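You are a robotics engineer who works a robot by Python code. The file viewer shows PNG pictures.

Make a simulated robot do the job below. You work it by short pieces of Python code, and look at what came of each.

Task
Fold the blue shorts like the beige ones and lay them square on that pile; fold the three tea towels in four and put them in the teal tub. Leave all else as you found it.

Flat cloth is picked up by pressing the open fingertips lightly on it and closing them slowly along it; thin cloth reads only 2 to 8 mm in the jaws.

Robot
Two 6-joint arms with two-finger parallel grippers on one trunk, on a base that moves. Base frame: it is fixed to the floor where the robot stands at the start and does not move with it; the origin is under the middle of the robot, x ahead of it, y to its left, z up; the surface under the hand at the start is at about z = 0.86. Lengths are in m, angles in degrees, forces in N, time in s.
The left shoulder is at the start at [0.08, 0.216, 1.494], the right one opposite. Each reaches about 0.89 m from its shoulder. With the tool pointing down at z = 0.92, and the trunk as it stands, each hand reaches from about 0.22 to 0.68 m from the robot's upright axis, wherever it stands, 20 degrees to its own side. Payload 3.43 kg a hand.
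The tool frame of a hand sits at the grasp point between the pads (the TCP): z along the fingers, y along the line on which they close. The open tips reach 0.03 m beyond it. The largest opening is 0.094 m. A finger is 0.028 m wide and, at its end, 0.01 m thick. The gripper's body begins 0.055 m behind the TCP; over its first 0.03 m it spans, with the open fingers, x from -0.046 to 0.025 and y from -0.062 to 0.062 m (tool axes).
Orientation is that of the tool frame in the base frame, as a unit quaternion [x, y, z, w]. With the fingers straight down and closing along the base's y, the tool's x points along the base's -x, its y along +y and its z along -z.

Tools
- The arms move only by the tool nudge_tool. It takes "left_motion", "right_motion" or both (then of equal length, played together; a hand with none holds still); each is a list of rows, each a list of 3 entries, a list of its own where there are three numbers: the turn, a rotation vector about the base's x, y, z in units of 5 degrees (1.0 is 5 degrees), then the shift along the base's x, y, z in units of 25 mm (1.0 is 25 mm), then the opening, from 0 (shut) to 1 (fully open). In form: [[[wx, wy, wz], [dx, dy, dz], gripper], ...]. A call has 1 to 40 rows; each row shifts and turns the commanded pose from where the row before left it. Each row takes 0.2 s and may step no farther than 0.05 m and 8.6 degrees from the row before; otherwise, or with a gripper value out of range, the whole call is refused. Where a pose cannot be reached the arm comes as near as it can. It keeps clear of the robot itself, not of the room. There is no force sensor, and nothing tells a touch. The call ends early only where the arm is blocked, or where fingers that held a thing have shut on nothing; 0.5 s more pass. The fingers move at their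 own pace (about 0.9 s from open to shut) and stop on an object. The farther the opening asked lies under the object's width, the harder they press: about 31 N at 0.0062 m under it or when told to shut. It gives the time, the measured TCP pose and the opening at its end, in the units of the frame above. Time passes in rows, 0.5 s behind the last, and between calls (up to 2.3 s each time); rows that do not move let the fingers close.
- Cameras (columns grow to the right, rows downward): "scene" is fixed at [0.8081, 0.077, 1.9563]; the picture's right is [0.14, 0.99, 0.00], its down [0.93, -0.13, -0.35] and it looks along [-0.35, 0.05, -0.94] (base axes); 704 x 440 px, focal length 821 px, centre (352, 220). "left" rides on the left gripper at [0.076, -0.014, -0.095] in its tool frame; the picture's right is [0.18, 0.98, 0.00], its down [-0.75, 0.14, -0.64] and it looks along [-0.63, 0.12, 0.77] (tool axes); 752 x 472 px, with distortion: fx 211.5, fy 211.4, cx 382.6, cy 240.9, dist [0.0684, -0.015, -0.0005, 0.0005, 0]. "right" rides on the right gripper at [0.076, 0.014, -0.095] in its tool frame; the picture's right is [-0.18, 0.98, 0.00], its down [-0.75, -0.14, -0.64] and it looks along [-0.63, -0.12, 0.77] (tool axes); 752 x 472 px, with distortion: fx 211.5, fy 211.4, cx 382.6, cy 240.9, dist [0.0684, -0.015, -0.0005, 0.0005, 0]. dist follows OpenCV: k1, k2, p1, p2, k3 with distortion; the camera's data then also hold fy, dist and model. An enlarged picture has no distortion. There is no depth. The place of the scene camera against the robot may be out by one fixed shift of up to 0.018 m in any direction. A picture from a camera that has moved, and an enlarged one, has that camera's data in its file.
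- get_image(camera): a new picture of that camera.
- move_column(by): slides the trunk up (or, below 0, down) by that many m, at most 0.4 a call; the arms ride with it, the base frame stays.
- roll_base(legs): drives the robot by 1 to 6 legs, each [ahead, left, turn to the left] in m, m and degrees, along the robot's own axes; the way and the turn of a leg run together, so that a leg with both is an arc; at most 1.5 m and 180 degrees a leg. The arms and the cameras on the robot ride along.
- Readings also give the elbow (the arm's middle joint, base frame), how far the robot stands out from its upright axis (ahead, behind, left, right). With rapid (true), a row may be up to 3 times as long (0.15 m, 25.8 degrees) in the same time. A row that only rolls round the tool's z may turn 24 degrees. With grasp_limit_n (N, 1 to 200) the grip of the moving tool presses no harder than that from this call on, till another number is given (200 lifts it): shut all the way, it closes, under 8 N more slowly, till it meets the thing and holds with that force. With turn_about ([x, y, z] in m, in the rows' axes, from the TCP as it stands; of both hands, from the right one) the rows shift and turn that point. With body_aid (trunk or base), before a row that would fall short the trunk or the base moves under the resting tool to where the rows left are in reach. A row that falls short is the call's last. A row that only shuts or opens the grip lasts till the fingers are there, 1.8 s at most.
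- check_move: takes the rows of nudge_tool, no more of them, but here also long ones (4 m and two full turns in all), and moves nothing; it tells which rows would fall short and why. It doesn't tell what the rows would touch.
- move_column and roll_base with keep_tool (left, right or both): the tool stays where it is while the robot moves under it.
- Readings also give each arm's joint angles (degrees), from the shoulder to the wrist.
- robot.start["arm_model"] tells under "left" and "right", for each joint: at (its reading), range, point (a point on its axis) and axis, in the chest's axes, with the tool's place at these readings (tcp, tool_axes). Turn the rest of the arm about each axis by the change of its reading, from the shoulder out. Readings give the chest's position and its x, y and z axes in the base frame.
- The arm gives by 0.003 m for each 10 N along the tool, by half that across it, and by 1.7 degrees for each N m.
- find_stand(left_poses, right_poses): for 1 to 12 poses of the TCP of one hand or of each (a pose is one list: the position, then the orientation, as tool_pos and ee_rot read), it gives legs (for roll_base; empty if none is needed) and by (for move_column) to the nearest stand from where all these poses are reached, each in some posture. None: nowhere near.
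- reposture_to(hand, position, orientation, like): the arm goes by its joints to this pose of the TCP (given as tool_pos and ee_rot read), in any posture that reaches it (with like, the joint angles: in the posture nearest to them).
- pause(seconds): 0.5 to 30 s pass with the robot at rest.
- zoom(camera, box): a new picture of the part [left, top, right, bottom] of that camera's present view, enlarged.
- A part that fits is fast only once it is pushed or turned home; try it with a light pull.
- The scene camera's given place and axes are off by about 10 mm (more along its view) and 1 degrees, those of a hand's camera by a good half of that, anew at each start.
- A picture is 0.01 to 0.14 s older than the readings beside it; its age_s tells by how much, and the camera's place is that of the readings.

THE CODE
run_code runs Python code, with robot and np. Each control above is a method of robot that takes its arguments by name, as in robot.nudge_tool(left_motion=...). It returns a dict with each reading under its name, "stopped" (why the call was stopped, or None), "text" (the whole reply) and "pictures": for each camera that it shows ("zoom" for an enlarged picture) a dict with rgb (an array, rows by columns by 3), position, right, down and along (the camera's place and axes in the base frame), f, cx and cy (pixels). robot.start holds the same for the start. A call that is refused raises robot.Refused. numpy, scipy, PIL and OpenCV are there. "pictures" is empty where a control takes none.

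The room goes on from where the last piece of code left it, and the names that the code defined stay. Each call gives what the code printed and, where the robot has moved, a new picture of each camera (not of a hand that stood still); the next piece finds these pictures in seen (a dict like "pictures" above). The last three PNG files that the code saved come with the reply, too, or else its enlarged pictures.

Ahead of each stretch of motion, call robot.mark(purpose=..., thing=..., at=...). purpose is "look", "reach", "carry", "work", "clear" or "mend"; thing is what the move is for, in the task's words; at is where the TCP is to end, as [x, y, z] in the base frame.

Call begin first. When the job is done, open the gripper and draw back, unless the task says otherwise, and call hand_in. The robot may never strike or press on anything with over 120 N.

Request:
begin()

```text
The code runs in /workdir/runs/start0.
time: 0.0
left_tool_pos: [0.4889, 0.4156, 1.0596]
left_ee_rot: [0.0, 1.0, 0.001, 0.001]
left_grip_width: 0.0941
left_joint angles: [26.1, 18.7, 0.0, 96.6, 0.0, -115.2, -26.1]
left_elbow: [0.216, 0.282, 1.163]
right_tool_pos: [0.4509, -0.0949, 1.0079]
right_ee_rot: [0.0, 1.0, 0.0, 0.0]
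right_grip_width: 0.0941
right_joint angles: [-18.0, 6.7, 0.0, 103.5, 0.0, -110.2, 18.0]
right_elbow: [0.155, -0.191, 1.138]
trunk travel left (down, up): [-0.825, 0.015]
robot x, y, heading: [-0.002, 0.001, 0.1]
stands out: [0.54, 0.33, 0.48, 0.3]
chest position: [0.0003, 0.0001, 1.4937]
chest axes: [[1.0, 0.0, -0.0002], [0.0, 1.0, -0.0001], [0.0002, 0.0001, 1.0]]
at 0 s; pictures: scene, right, left
```

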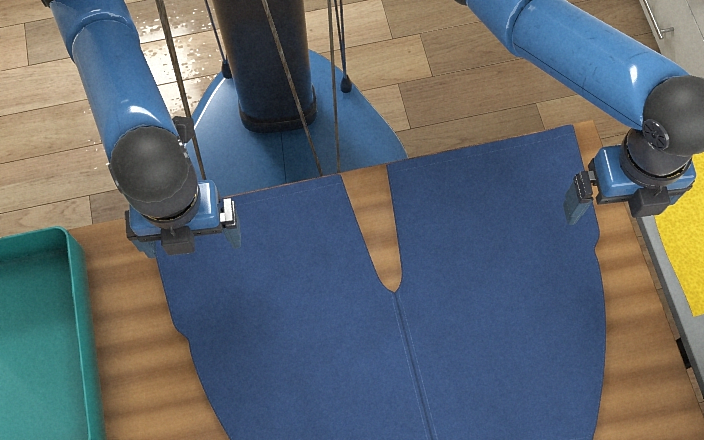

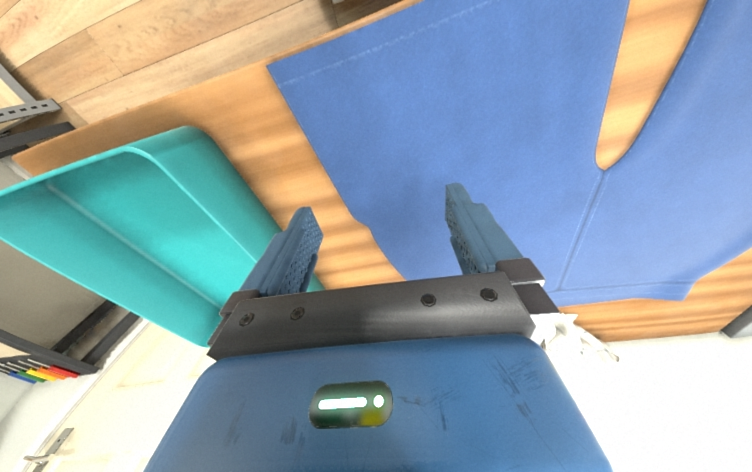

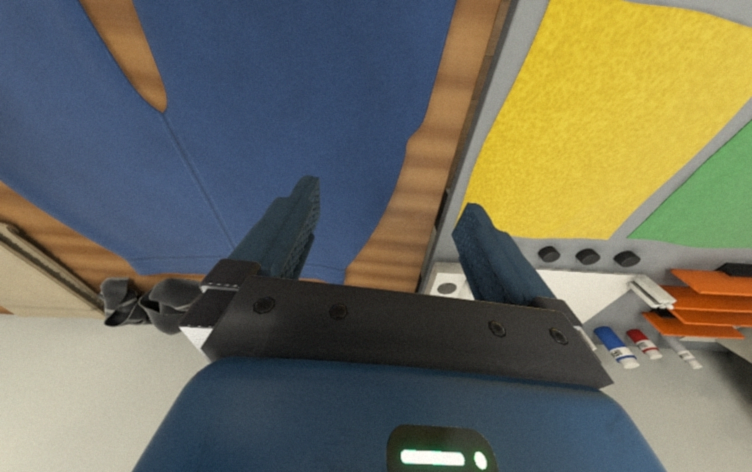

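```python
import numpy as np, cv2, json
from PIL import Image
s=robot.start
print(s.keys())
for k,v in s.items():
    if k not in('pictures','text'): print(k,v)
for c,p in s['pictures'].items():
    print(c,{k:v for k,v in p.items() if k!='rgb'})
    im=Image.fromarray(p['rgb']); im=im.resize((im.width*2,im.height*2),Image.LANCZOS); im.save(f'{c}0.png')
```

```text
dict_keys(['stopped', 'text', 'time', 'left_tool_pos', 'left_ee_rot', 'left_grip_width', 'left_joint angles', 'left_elbow', 'right_tool_pos', 'right_ee_rot', 'right_grip_width', 'right_joint angles', 'right_elbow', 'trunk travel left (down, up)', 'robot x, y, heading', 'stands out', 'chest position', 'chest axes', 'pictures', 'arm_model'])
stopped None
time 0.0
left_tool_pos [0.4889, 0.4156, 1.0596]
left_ee_rot [0.0, 1.0, 0.001, 0.001]
left_grip_width 0.0941
left_joint angles [26.1, 18.7, 0.0, 96.6, 0.0, -115.2, -26.1]
left_elbow [0.216, 0.282, 1.163]
right_tool_pos [0.4509, -0.0949, 1.0079]
right_ee_rot [0.0, 1.0, 0.0, 0.0]
right_grip_width 0.0941
right_joint angles [-18.0, 6.7, 0.0, 103.5, 0.0, -110.2, 18.0]
right_elbow [0.155, -0.191, 1.138]
trunk travel left (down, up) [-0.825, 0.015]
robot x, y, heading [-0.002, 0.001, 0.1]
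stands out [0.54, 0.33, 0.48, 0.3]
chest position [0.0003, 0.0001, 1.4937]
chest axes [[1.0, 0.0, -0.0002], [0.0, 1.0, -0.0001], [0.0002, 0.0001, 1.0]]
arm_model {'left': {'at': [26.06, 18.74, 0.0, 96.58, -0.01, -115.16, -26.06], 'range': [[-107.0, 107.0], [-66.0, 124.0], [0.0, 0.0], [2.0, 147.0], [-164.0, 164.0], [-115.0, 115.0], [-172.0, 172.0]], 'point': [[0.0797, 0.2155, 0.1021], [0.0797, 0.2155, 0.0002], [0.1111, 0.2309, -0.1027], [0.2158, 0.2821, -0.3311], [0.3126, 0.3294, -0.321], [0.4879, 0.4152, -0.2286], [0.4881, 0.4153, -0.2986]], 'axis': [[-0.0002, -0.0001, 1.0], [0.4393, -0.8983, 0.0], [0.0, 0.0, 0.0], [0.4393, -0.8983, 0.0], [-0.8119, -0.3971, -0.4279], [0.4394, -0.8983, -0.0001], [-0.0026, -0.0014, 1.0]], 'slides': [False, False, False, False, False, False, False], 'tcp': [0.4884, 0.4154, -0.4336], 'tool_axes': [[-1.0, 0.0, -0.0026], [0.0, 1.0, 0.0014], [0.0026, 0.0014, -1.0]]}, 'right': {'at': [-18.02, 6.71, 0.0, 103.49, 0.02, -110.22, 18.02], 'range': [[-107.0, 107.0], [-66.0, 124.0], [0.0, 0.0], [2.0, 147.0], [-164.0, 164.0], [-115.0, 115.0], [-172.0, 172.0]], 'point': [[0.0797, -0.2157, 0.1021], [0.0797, -0.2157, 0.0002], [0.0918, -0.2118, -0.1078], [0.155, -0.1912, -0.3554], [0.2578, -0.1578, -0.355], [0.4505, -0.0951, -0.2804], [0.4505, -0.0951, -0.3504]], 'axis': [[0.0002, 0.0001, -1.0], [0.3093, -0.951, 0.0], [0.0, 0.0, 0.0], [0.3093, -0.951, 0.0], [0.8924, 0.2903, 0.3455], [0.3094, -0.9509, -0.0003], [-0.0001, 0.0003, -1.0]], 'slides': [False, False, False, False, False, False, False], 'tcp': [0.4505, -0.095, -0.4854], 'tool_axes': [[-1.0, 0.0, 0.0001], [0.0, 1.0, 0.0003], [-0.0001, 0.0003, -1.0]]}}
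scene {'position': array([0.8081, 0.077 , 1.9563]), 'right': array([0.1418, 0.9899, 0.    ]), 'down': array([ 0.9258, -0.1326, -0.354 ]), 'along': array([-0.3504,  0.0502, -0.9352]), 'f': 821.1, 'cx': 352.0, 'cy': 220.0, 'age_s': 0.062}
right {'position': array([ 0.3749, -0.0807,  1.1023]), 'right': array([ 1.830e-01,  9.831e-01, -4.000e-04]), 'down': array([ 0.7544, -0.1401,  0.6414]), 'along': array([ 0.6304, -0.1177, -0.7673]), 'f': 211.5, 'cx': 382.6, 'cy': 240.9, 'fy': 211.4, 'dist': array([ 0.0684, -0.015 , -0.0005,  0.0005,  0.    ]), 'model': 'radial', 'age_s': 0.02}
left {'position': array([0.4122, 0.4013, 1.1541]), 'right': array([-1.850e-01,  9.827e-01,  6.000e-04]), 'down': array([0.7523, 0.1412, 0.6434]), 'along': array([ 0.6323,  0.1195, -0.7655]), 'f': 211.5, 'cx': 382.6, 'cy': 240.9, 'fy': 211.4, 'dist': array([ 0.0684, -0.015 , -0.0005,  0.0005,  0.    ]), 'model': 'radial', 'age_s': 0.041}
at 0 s; pictures: scene0.png, right0.png, left0.png
```

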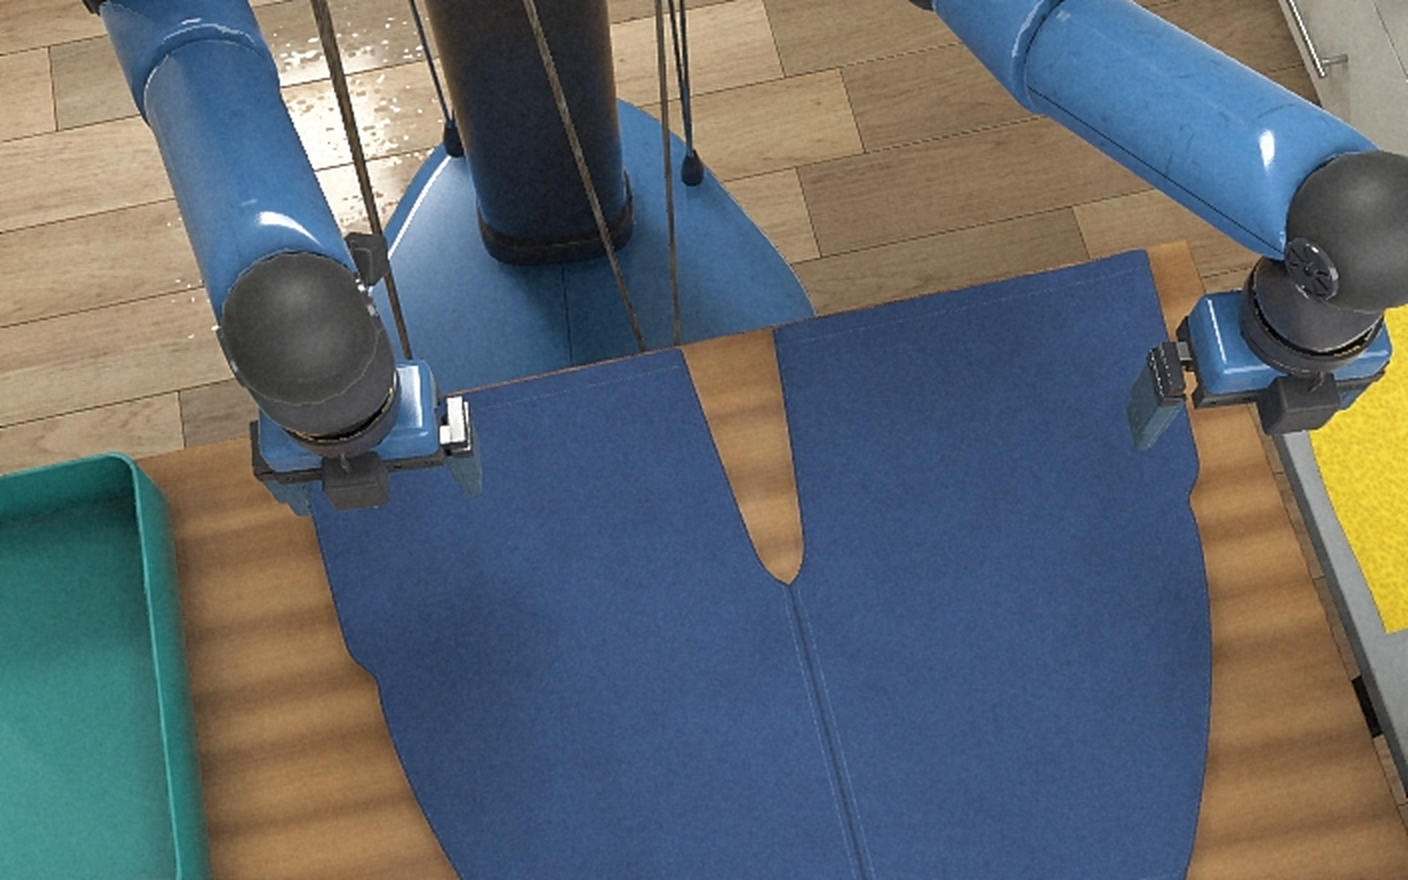

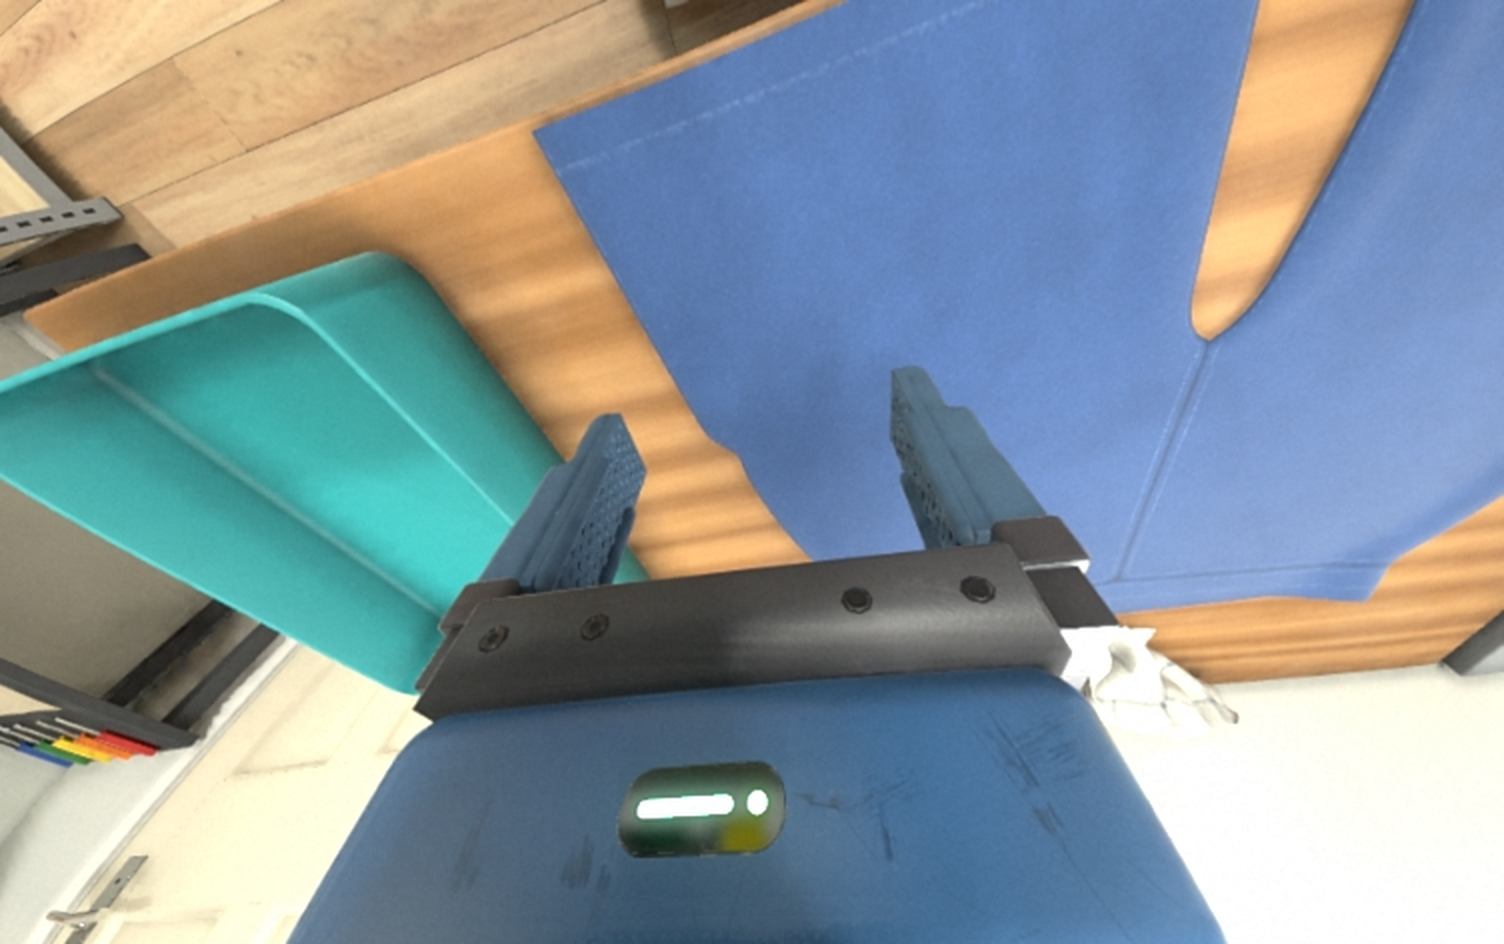

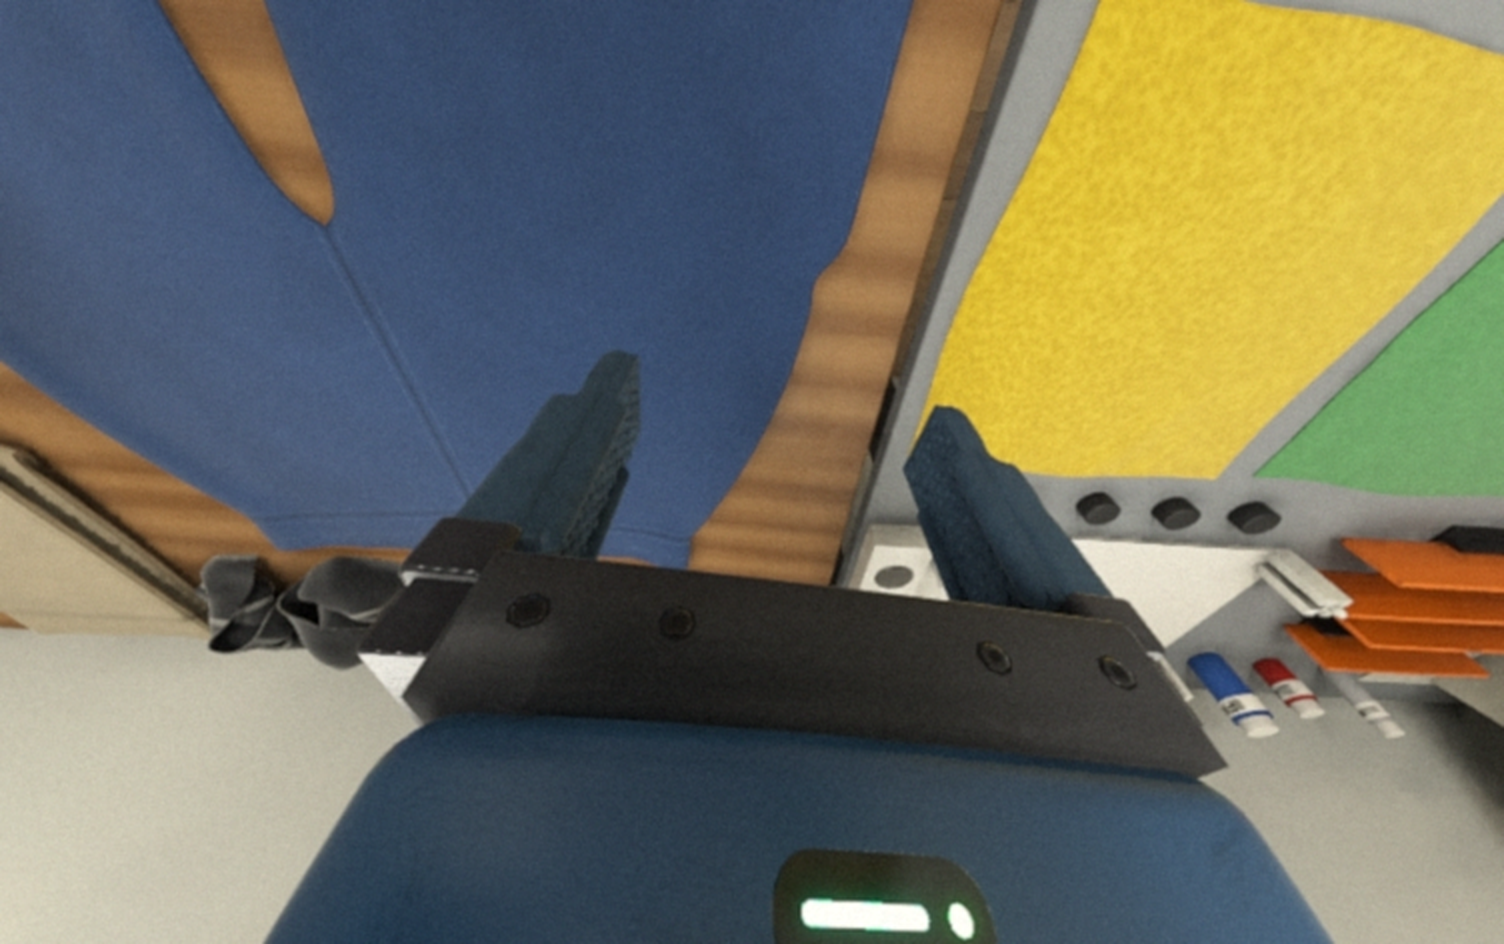

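```python
import numpy as np, cv2
from PIL import Image, ImageDraw
from scipy.spatial.transform import Rotation as Rot
def proj(p,P):
    P=np.asarray(P,float); d=P-p['position']
    x=d@p['right']; y=d@p['down']; z=d@p['along']
    zz=np.where(z>1e-6,z,np.nan)
    a=x/zz; b=y/zz
    if 'dist' in p and p.get('dist') is not None:
        k1,k2,p1,p2,k3=p['dist']; r2=a*a+b*b
        bad=r2>4.6
        f=1+k1*r2+k2*r2*r2+k3*r2**3
        a,b=a*f+2*p1*a*b+p2*(r2+2*a*a), b*f+p1*(r2+2*b*b)+2*p2*a*b
        a=np.where(bad,np.nan,a)
    return np.stack([p['cx']+p['f']*a,p['cy']+p.get('fy',p['f'])*b],-1)
def ray(p,u,v):
    a=(u-p['cx'])/p['f']; b=(v-p['cy'])/p.get('fy',p['f'])
    if 'dist' in p and p.get('dist') is not None:
        k1,k2,p1,p2,k3=p['dist']; a0,b0=a,b
        for i in range(50):
            r2=a*a+b*b; f=1+k1*r2+k2*r2*r2+k3*r2**3
            a,b=(a0-(2*p1*a*b+p2*(r2+2*a*a)))/f,(b0-(p1*(r2+2*b*b)+2*p2*a*b))/f
    d=a*p['right']+b*p['down']+p['along']
    return d/np.linalg.norm(d)
def onz(p,u,v,z):
    d=ray(p,u,v); t=(z-p['position'][2])/d[2]
    return p['position']+t*d
def tri(obs):
    A=np.zeros((3,3));b=np.zeros(3)
    for p,u,v in obs:
        d=ray(p,u,v);M=np.eye(3)-np.outer(d,d);A+=M;b+=M@p['position']
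    X=np.linalg.solve(A,b)
    return X,[float(np.linalg.norm(np.cross(X-p['position'],ray(p,u,v)))) for p,u,v in obs]
def top(p,z,xr,yr,res=0.0015,grid=0.1,name=None,pts=None):
    # picture up = +x, picture left = +y
    xs=np.arange(xr[1],xr[0],-res); ys=np.arange(yr[1],yr[0],-res)
    X,Y=np.meshgrid(xs,ys,indexing='ij')
    uv=proj(p,np.stack([X,Y,np.full_like(X,z)],-1))
    uv=np.nan_to_num(uv,nan=-100).astype(np.float32)
    im=cv2.remap(p['rgb'],uv[...,0],uv[...,1],cv2.INTER_CUBIC)
    if grid:
        im=im.copy(); ov=im.copy()
        for x in np.arange(np.ceil(xr[0]/grid)*grid,xr[1],grid):
            r=int(round((xr[1]-x)/res)); cv2.line(ov,(0,r),(im.shape[1],r),(255,255,255),1)
        for y in np.arange(np.ceil(yr[0]/grid)*grid,yr[1],grid):
            c=int(round((yr[1]-y)/res)); cv2.line(ov,(c,0),(c,im.shape[0]),(255,255,255),1)
        im=cv2.addWeighted(im,0.7,ov,0.3,0)
        for x in np.arange(np.ceil(xr[0]/grid)*grid,xr[1],grid):
            r=int(round((xr[1]-x)/res)); cv2.putText(im,f'{x:.2f}',(2,r-2),0,0.4,(255,0,0),1)
        for y in np.arange(np.ceil(yr[0]/grid)*grid,yr[1],grid):
            c=int(round((yr[1]-y)/res)); cv2.putText(im,f'{y:.2f}',(c+2,12),0,0.4,(255,0,0),1)
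    if pts is not None:
        for q in pts:
            cv2.circle(im,(int(round((yr[1]-q[1])/res)),int(round((xr[1]-q[0])/res))),3,(255,0,255),-1)
    if name: Image.fromarray(im).save(name)
    return im
P0=robot.start['pictures']
top(P0['scene'],0.86,(0.1,1.0),(-0.6,0.8),0.0012,name='a.png')
top(P0['left'],0.86,(0.1,1.4),(-0.6,1.5),0.0016,name='b.png')
top(P0['right'],0.86,(0.1,1.4),(-0.9,0.9),0.0016,name='c.png')
```

```text
at 0 s; pictures: a.png, b.png, c.png
```

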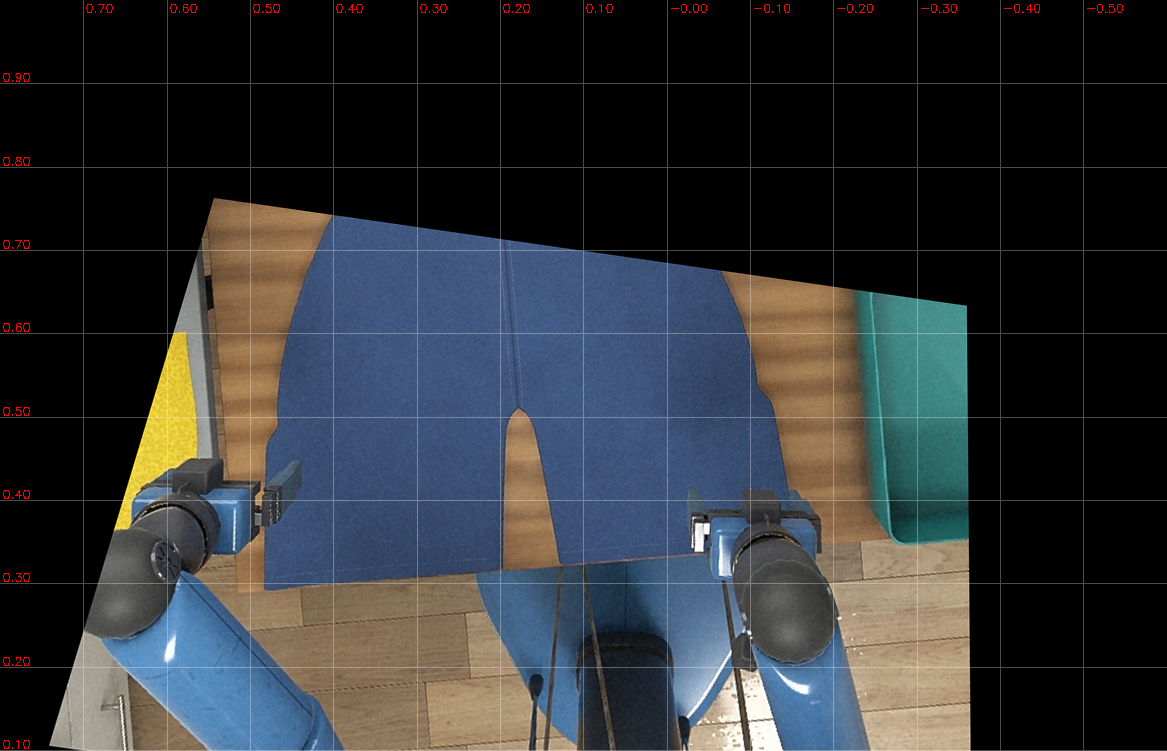

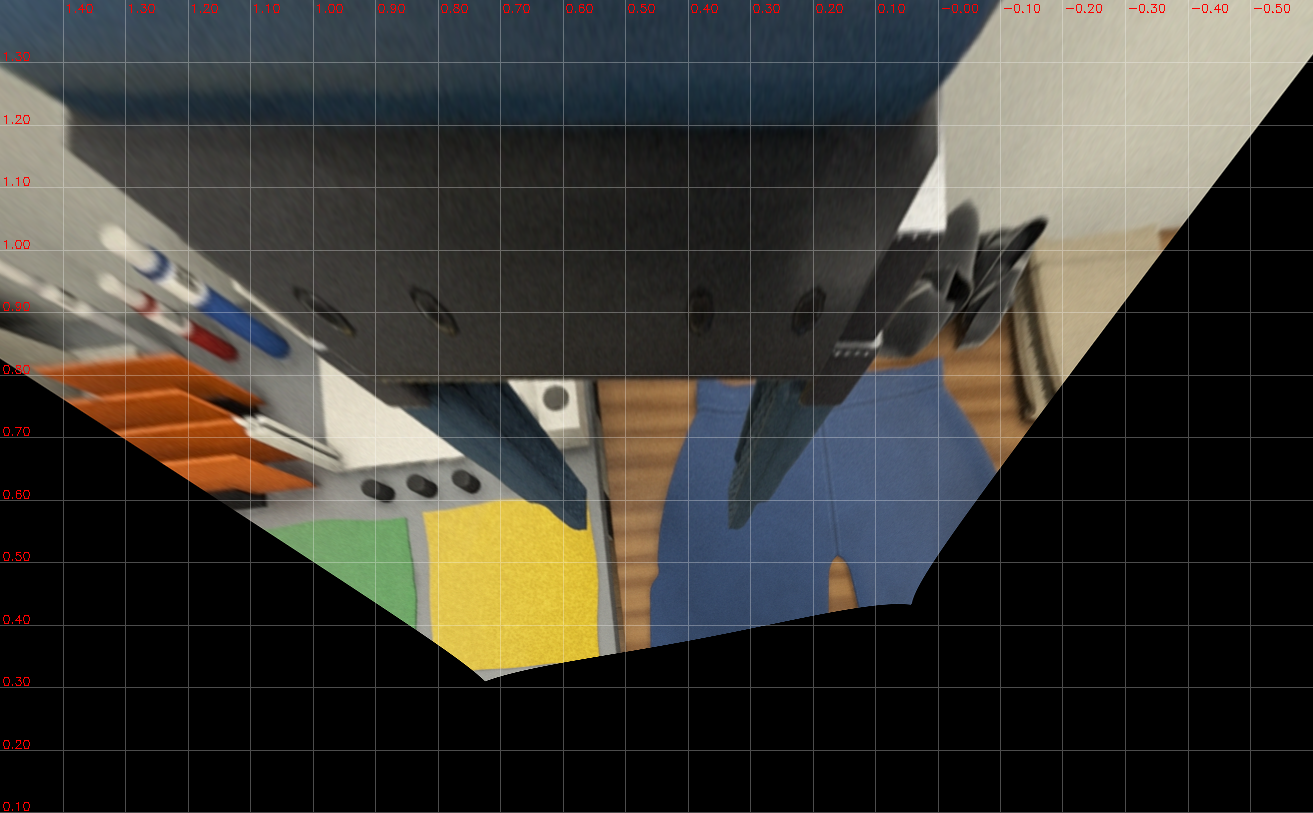

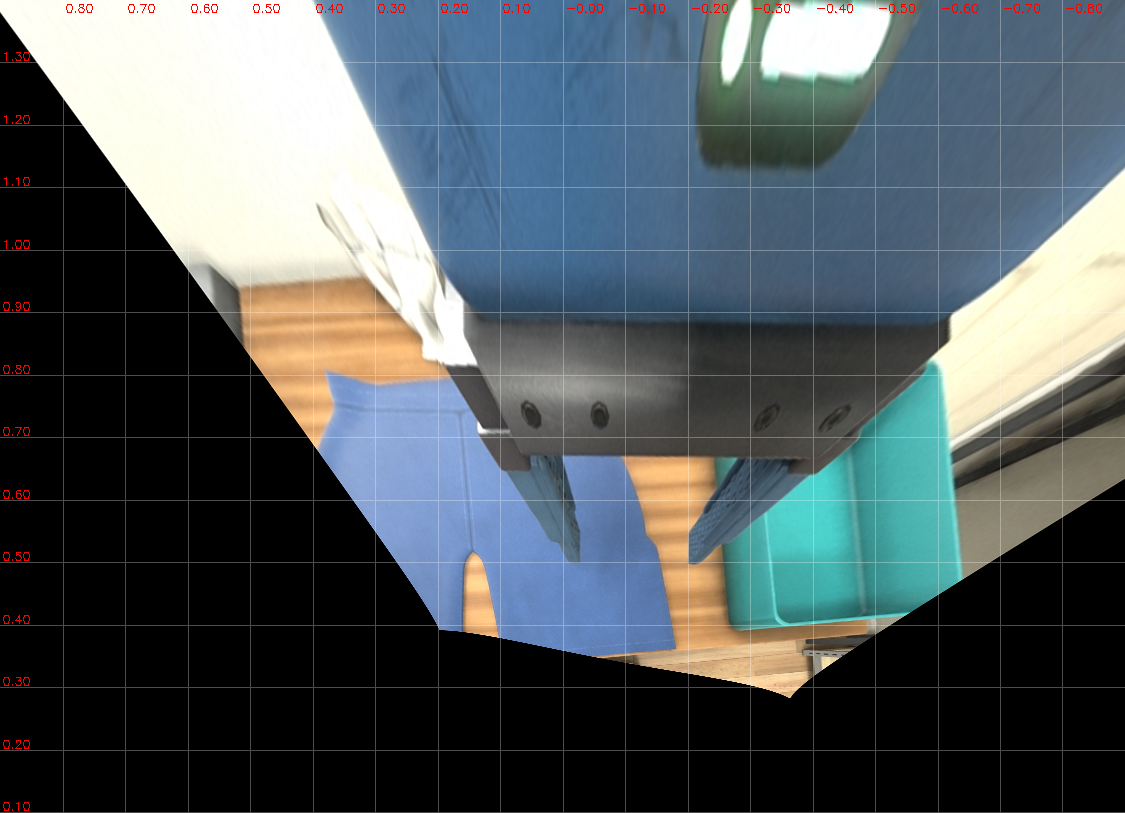

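```python
def Z(cam,box,name=None,rot=False):
    r=robot.zoom(camera=cam,box=box); p=r['pictures']['zoom']
    if name:
        im=Image.fromarray(p['rgb'])
        if rot: im=im.rotate(180)
        im.save(name)
    return p
z1=Z('left',[0,190,220,350],'a.png',True)
z2=Z('left',[450,0,752,260],'b.png',True)
z3=Z('left',[420,200,752,420],'c.png',True)
print({k:v for k,v in z1.items() if k!='rgb'}, z1['rgb'].shape)
```

```text
{'position': array([0.4122, 0.4013, 1.1541]), 'right': array([-1.850e-01,  9.827e-01,  6.000e-04]), 'down': array([0.7523, 0.1412, 0.6434]), 'along': array([ 0.6323,  0.1195, -0.7655]), 'f': 648.2, 'cx': 1165.9, 'cy': 150.5, 'age_s': 0.041} (472, 752, 3)
at 0 s; pictures: a.png, b.png, c.png
```

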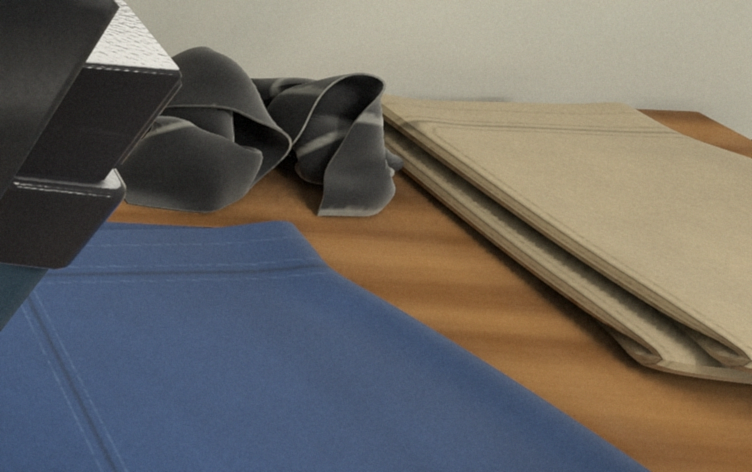

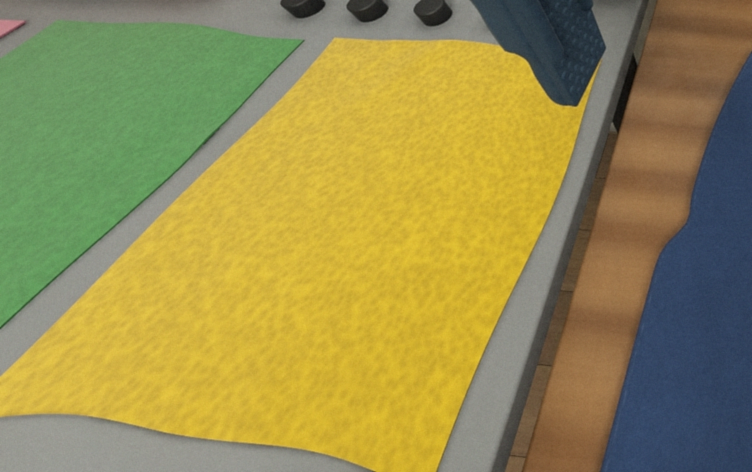

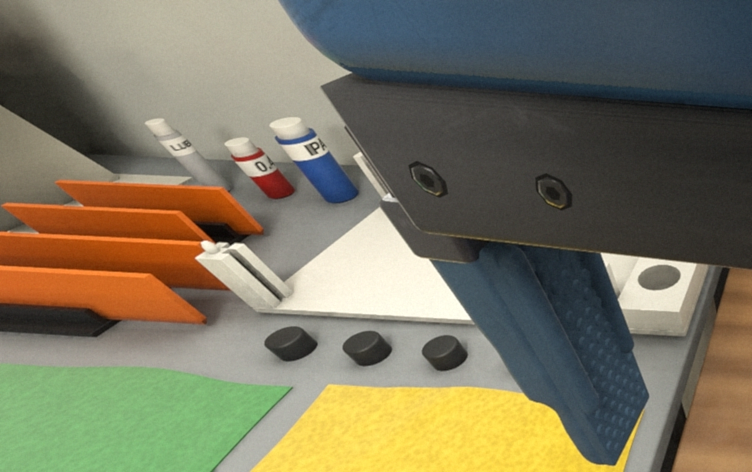

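```python
z1=Z('left',[0,200,125,330],'a.png',True)
z2=Z('left',[0,150,60,330],'b.png',True)
z3=Z('left',[690,0,752,300],'c.png',True)
for z in (z1,z2,z3): print(z['f'],z['cx'],z['cy'],z['rgb'].shape)
```

```text
816.5 1513.1 148.0 (472, 752, 3)
591.4 1095.9 237.2 (472, 752, 3)
346.2 110.2 381.2 (472, 752, 3)
at 0 s; pictures: a.png, b.png, c.png
```

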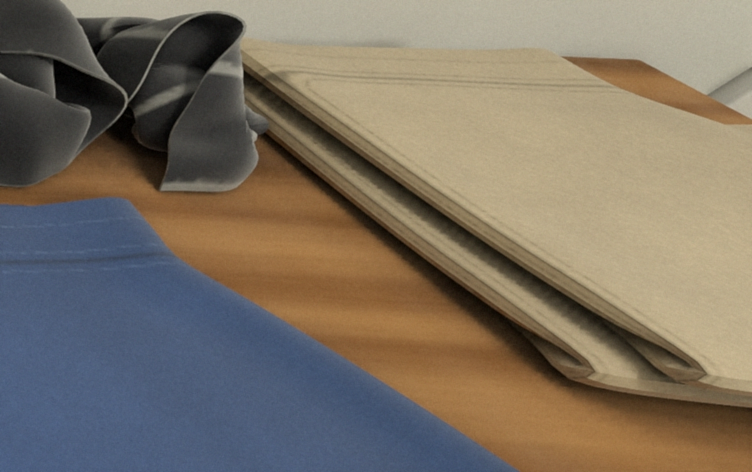

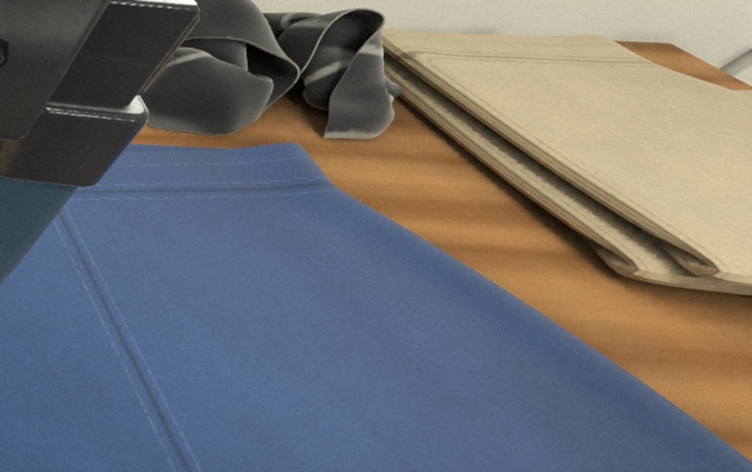

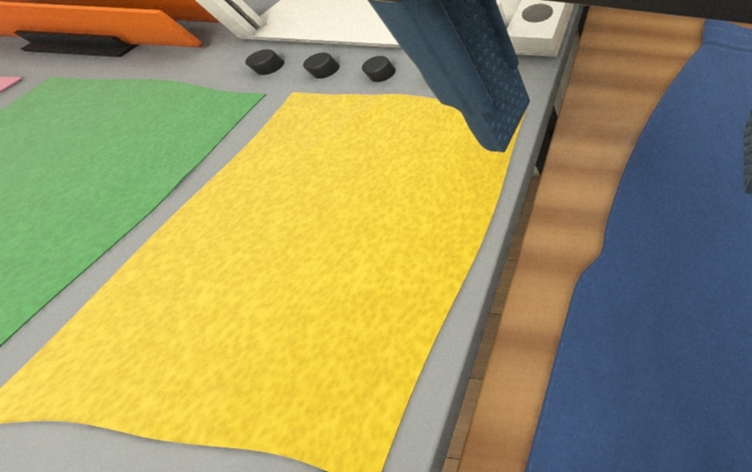

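```python
zs=Z('scene',[335,255,455,330],'a.png')
zl=Z('left',[124,87,204,137],'b.png')
zr=Z('right',[564,145,644,195],'c.png')
print(tri([(P0['scene'],395,292),(P0['left'],164,112),(P0['right'],604,170)]))
print(tri([(P0['left'],164,112),(P0['right'],604,170)]))
print(tri([(P0['scene'],395,292),(P0['left'],164,112)]))
print(tri([(P0['scene'],395,292),(P0['right'],604,170)]))
```

```text
(array([0.51553635, 0.16472031, 0.85425502]), [0.01626991822031411, 0.005812841320705843, 0.014866296595553831])
(array([0.51915112, 0.15264313, 0.84920737]), [0.004398446102559771, 0.004398446102559826])
(array([0.5103948 , 0.17607602, 0.87183769]), [0.004492715540081541, 0.004492715540081598])
(array([0.51823216, 0.17026676, 0.84610244]), [0.014754283797882285, 0.014754283797882144])
at 0 s; pictures: a.png, b.png, c.png
```

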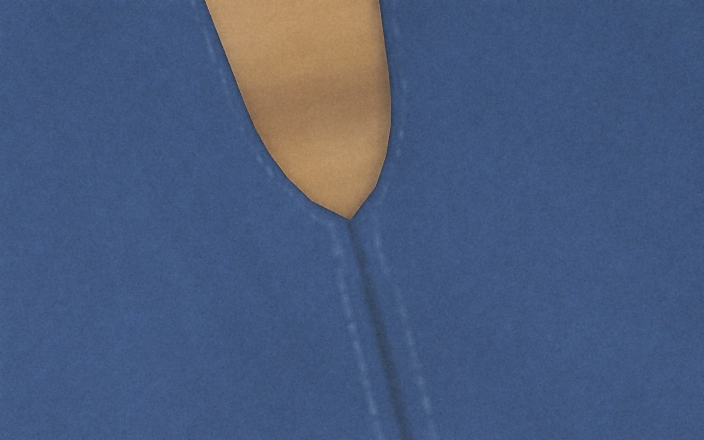

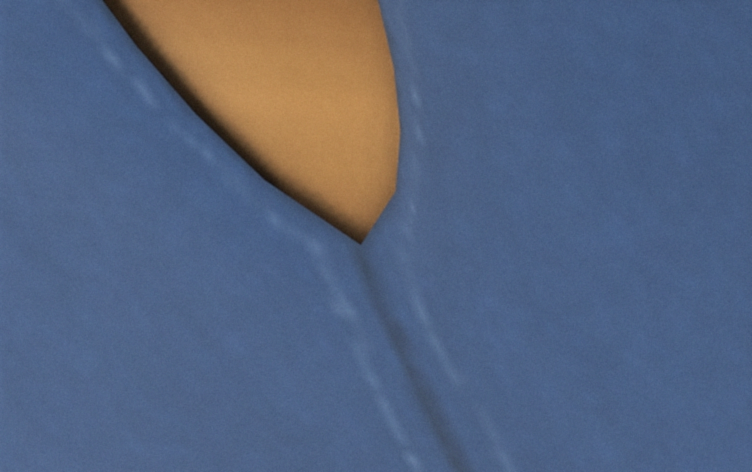

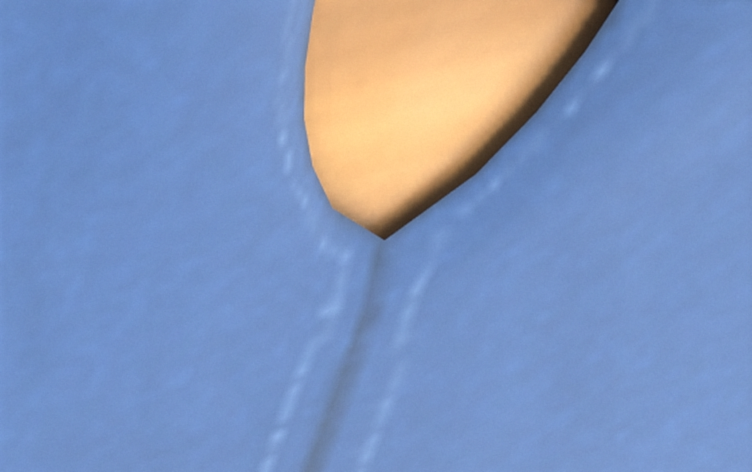

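```python
def toolpose(r,h): return np.array(r[h+'_tool_pos']),Rot.from_quat(r[h+'_ee_rot'])
def fing(w):
    pts=[]
    for s in (1,-1):
        for x in (0.014,-0.014):
            for y in (w/2,w/2+0.01):
                pts.append([x,s*y,0.03])
    return np.array(pts)
def over(p,P,name,col=(255,0,0)):
    im=p['rgb'].copy()
    for u,v in proj(p,P):
        if np.isfinite(u): cv2.circle(im,(int(round(u)),int(round(v))),2,col,-1)
    Image.fromarray(im).save(name)
S0=robot.start
zsr=Z('scene',[115,170,275,270]); t,R=toolpose(S0,'right'); over(zsr,t+R.apply(fing(0.0941)),'a.png')
zfl=Z('left',[280,140,520,290]); t,R=toolpose(S0,'left'); over(zfl,t+R.apply(fing(0.0941)),'b.png')
zfr=Z('right',[260,140,500,290]); t,R=toolpose(S0,'right'); over(zfr,t+R.apply(fing(0.0941)),'c.png')
```

```text
at 0 s; pictures: a.png, b.png, c.png
```

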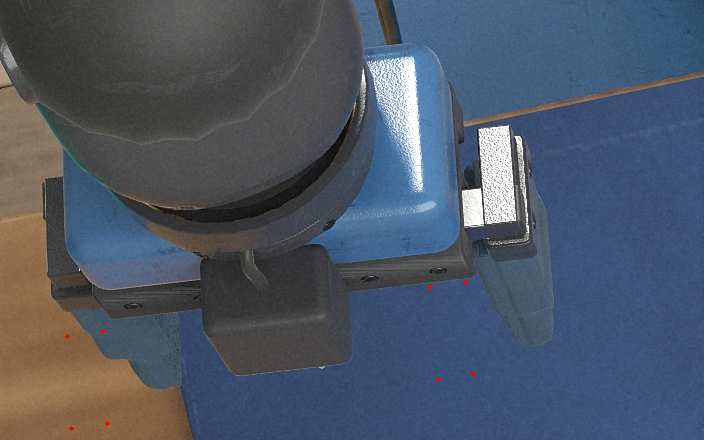

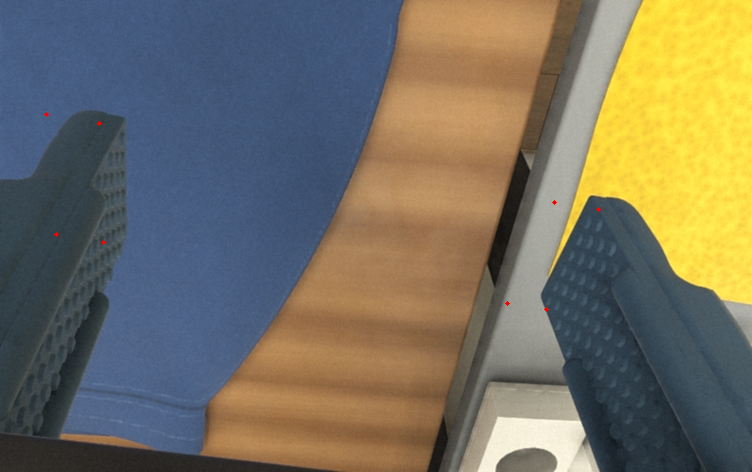

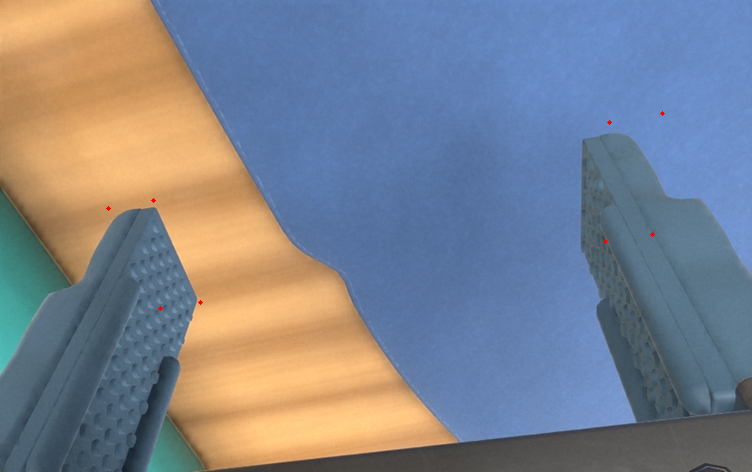

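```python
za=Z('scene',[140,0,440,200],'a.png')
zb=Z('scene',[540,0,704,200],'b.png')
zc=Z('right',[0,0,400,250],'c.png',True)
```

```text
at 0 s; pictures: a.png, b.png, c.png
```

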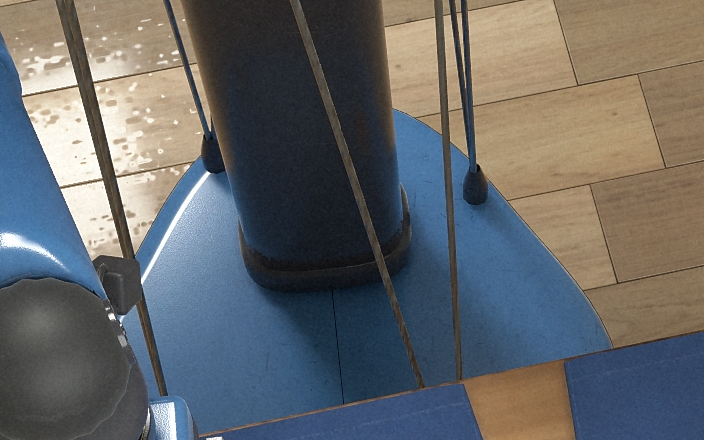

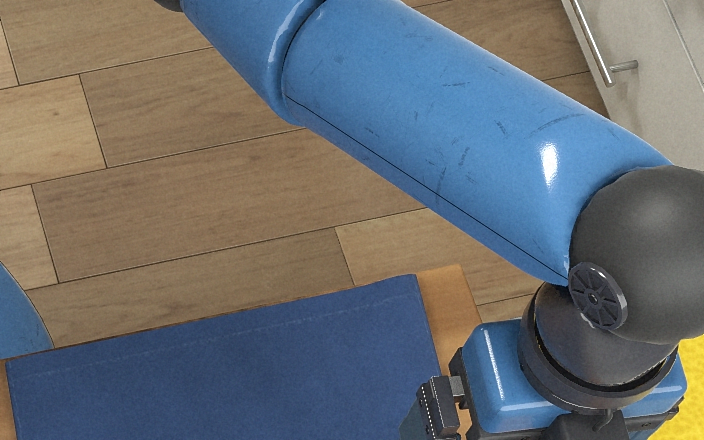

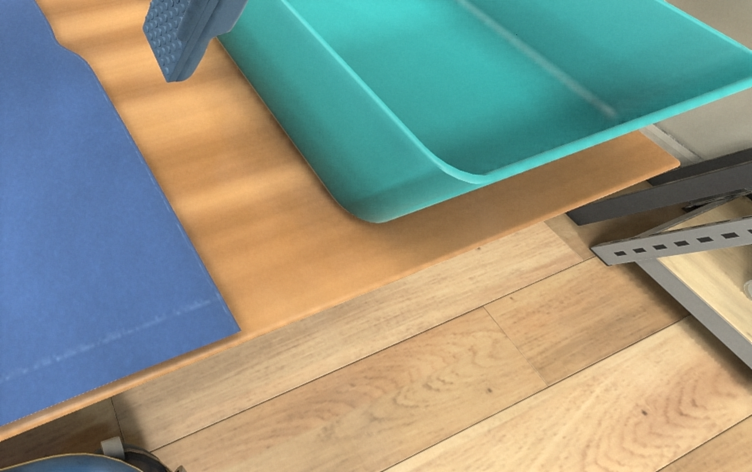

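```python
top(P0['scene'],0.0,(-0.7,0.7),(-0.7,1.3),0.002,name='a.png')
top(P0['scene'],0.25,(-0.6,0.6),(-0.6,1.1),0.0018,name='b.png')
top(zc,0.0,(-0.3,1.2),(-2.0,0.2),0.002,name='c.png')
```

```text
at 0 s; pictures: a.png, b.png, c.png
```

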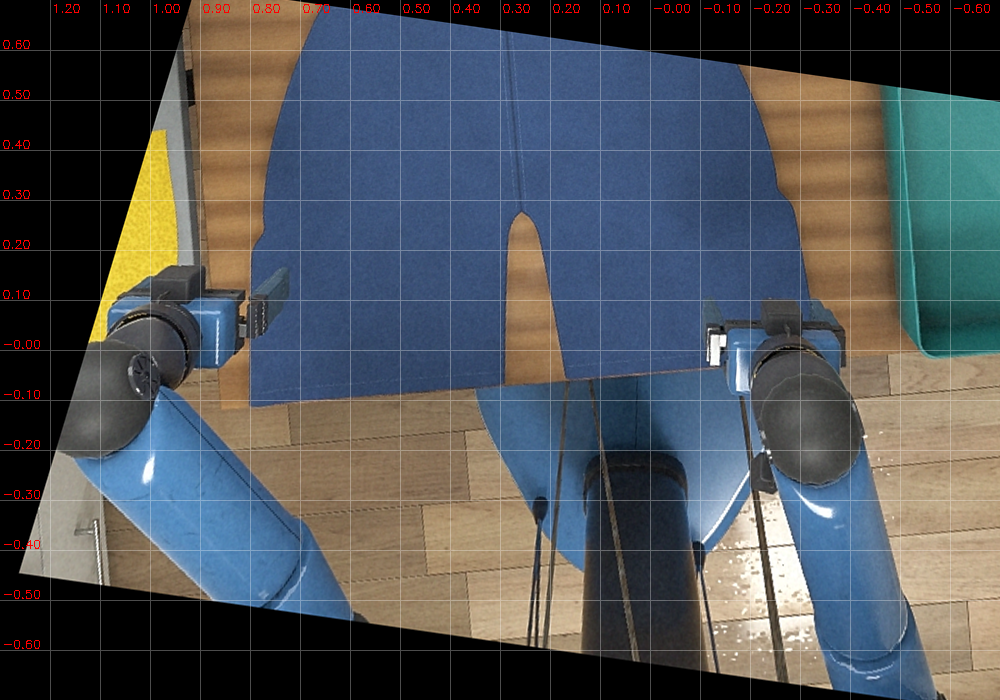

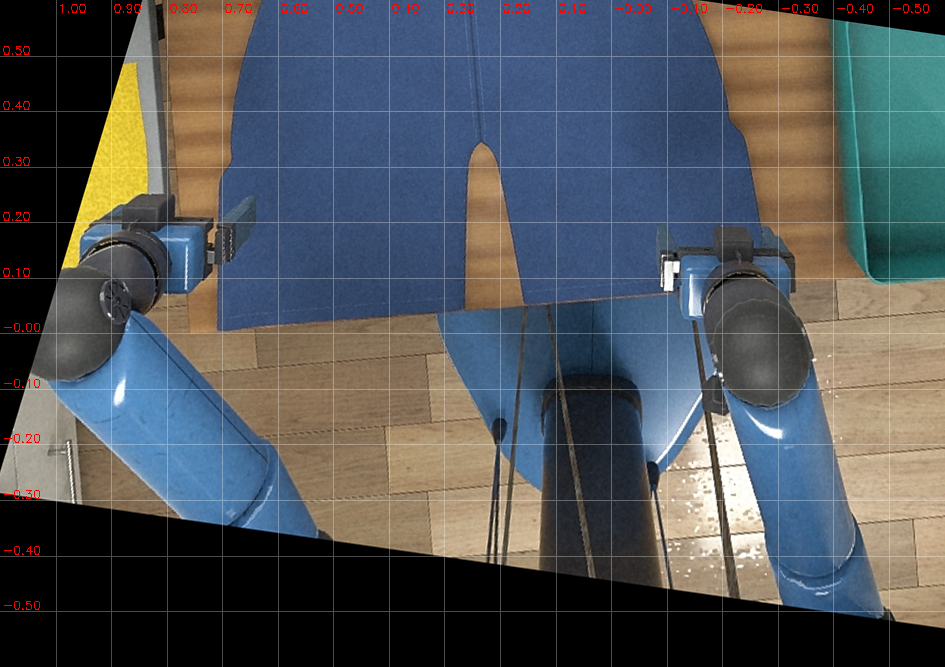

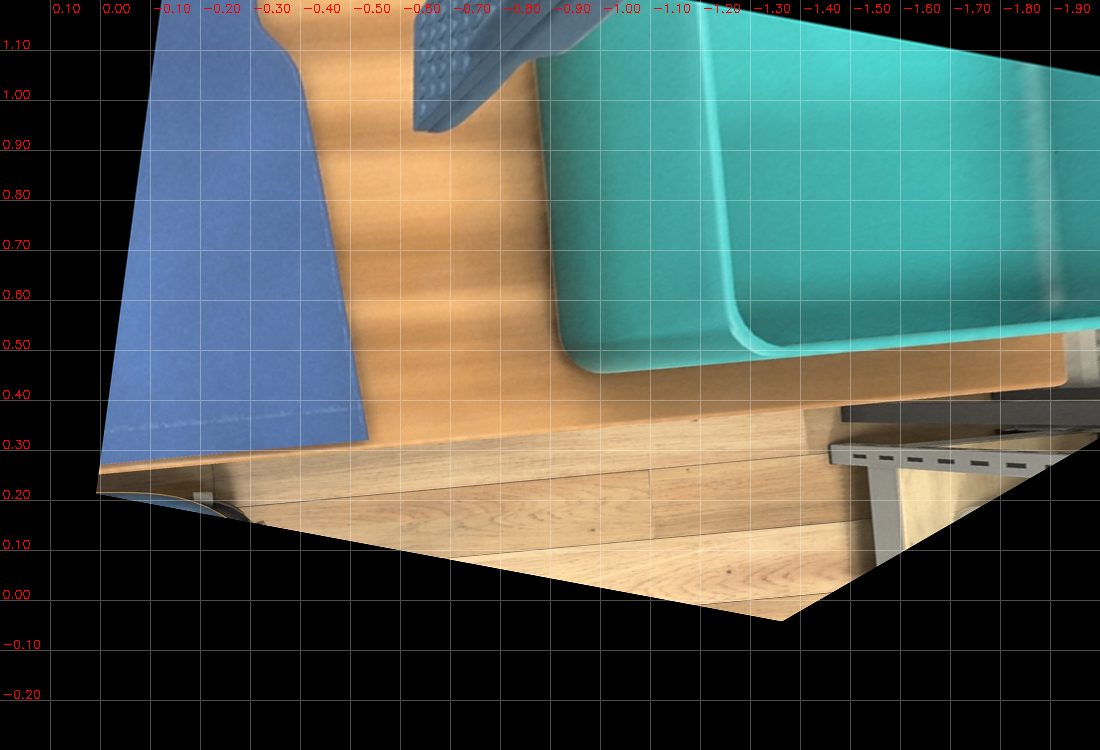

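```python
def mosaic(ps,name,cols=2,scale=1.0):
    ims=[]
    for p in ps:
        im=np.zeros((472,752,3),np.uint8); a=p['rgb']; im[:a.shape[0],:a.shape[1]]=a; ims.append(im)
    while len(ims)%cols: ims.append(np.zeros_like(ims[0]))
    M=np.vstack([np.hstack(ims[i:i+cols]) for i in range(0,len(ims),cols)])
    Image.fromarray(M).save(name)
q1=Z('scene',[540,205,660,280]); q2=Z('left',[375,105,455,155]); q3=Z('scene',[125,297,245,372]); q4=Z('right',[320,197,400,247])
mosaic([q1,q2,q3,q4],'a.png')
q5=Z('left',[310,245,390,295]); q6=Z('right',[650,260,730,310]); q7=Z('left',[100,235,180,285]); q8=Z('right',[228,40,308,90])
mosaic([q5,q6,q7,q8],'b.png')
q9=Z('scene',[520,95,640,170]); q10=Z('scene',[305,135,425,210]); q11=Z('right',[520,265,600,315]); q12=Z('scene',[520,150,640,240])
mosaic([q9,q10,q11,q12],'c.png')
```

```text
at 0 s; pictures: a.png, b.png, c.png
```

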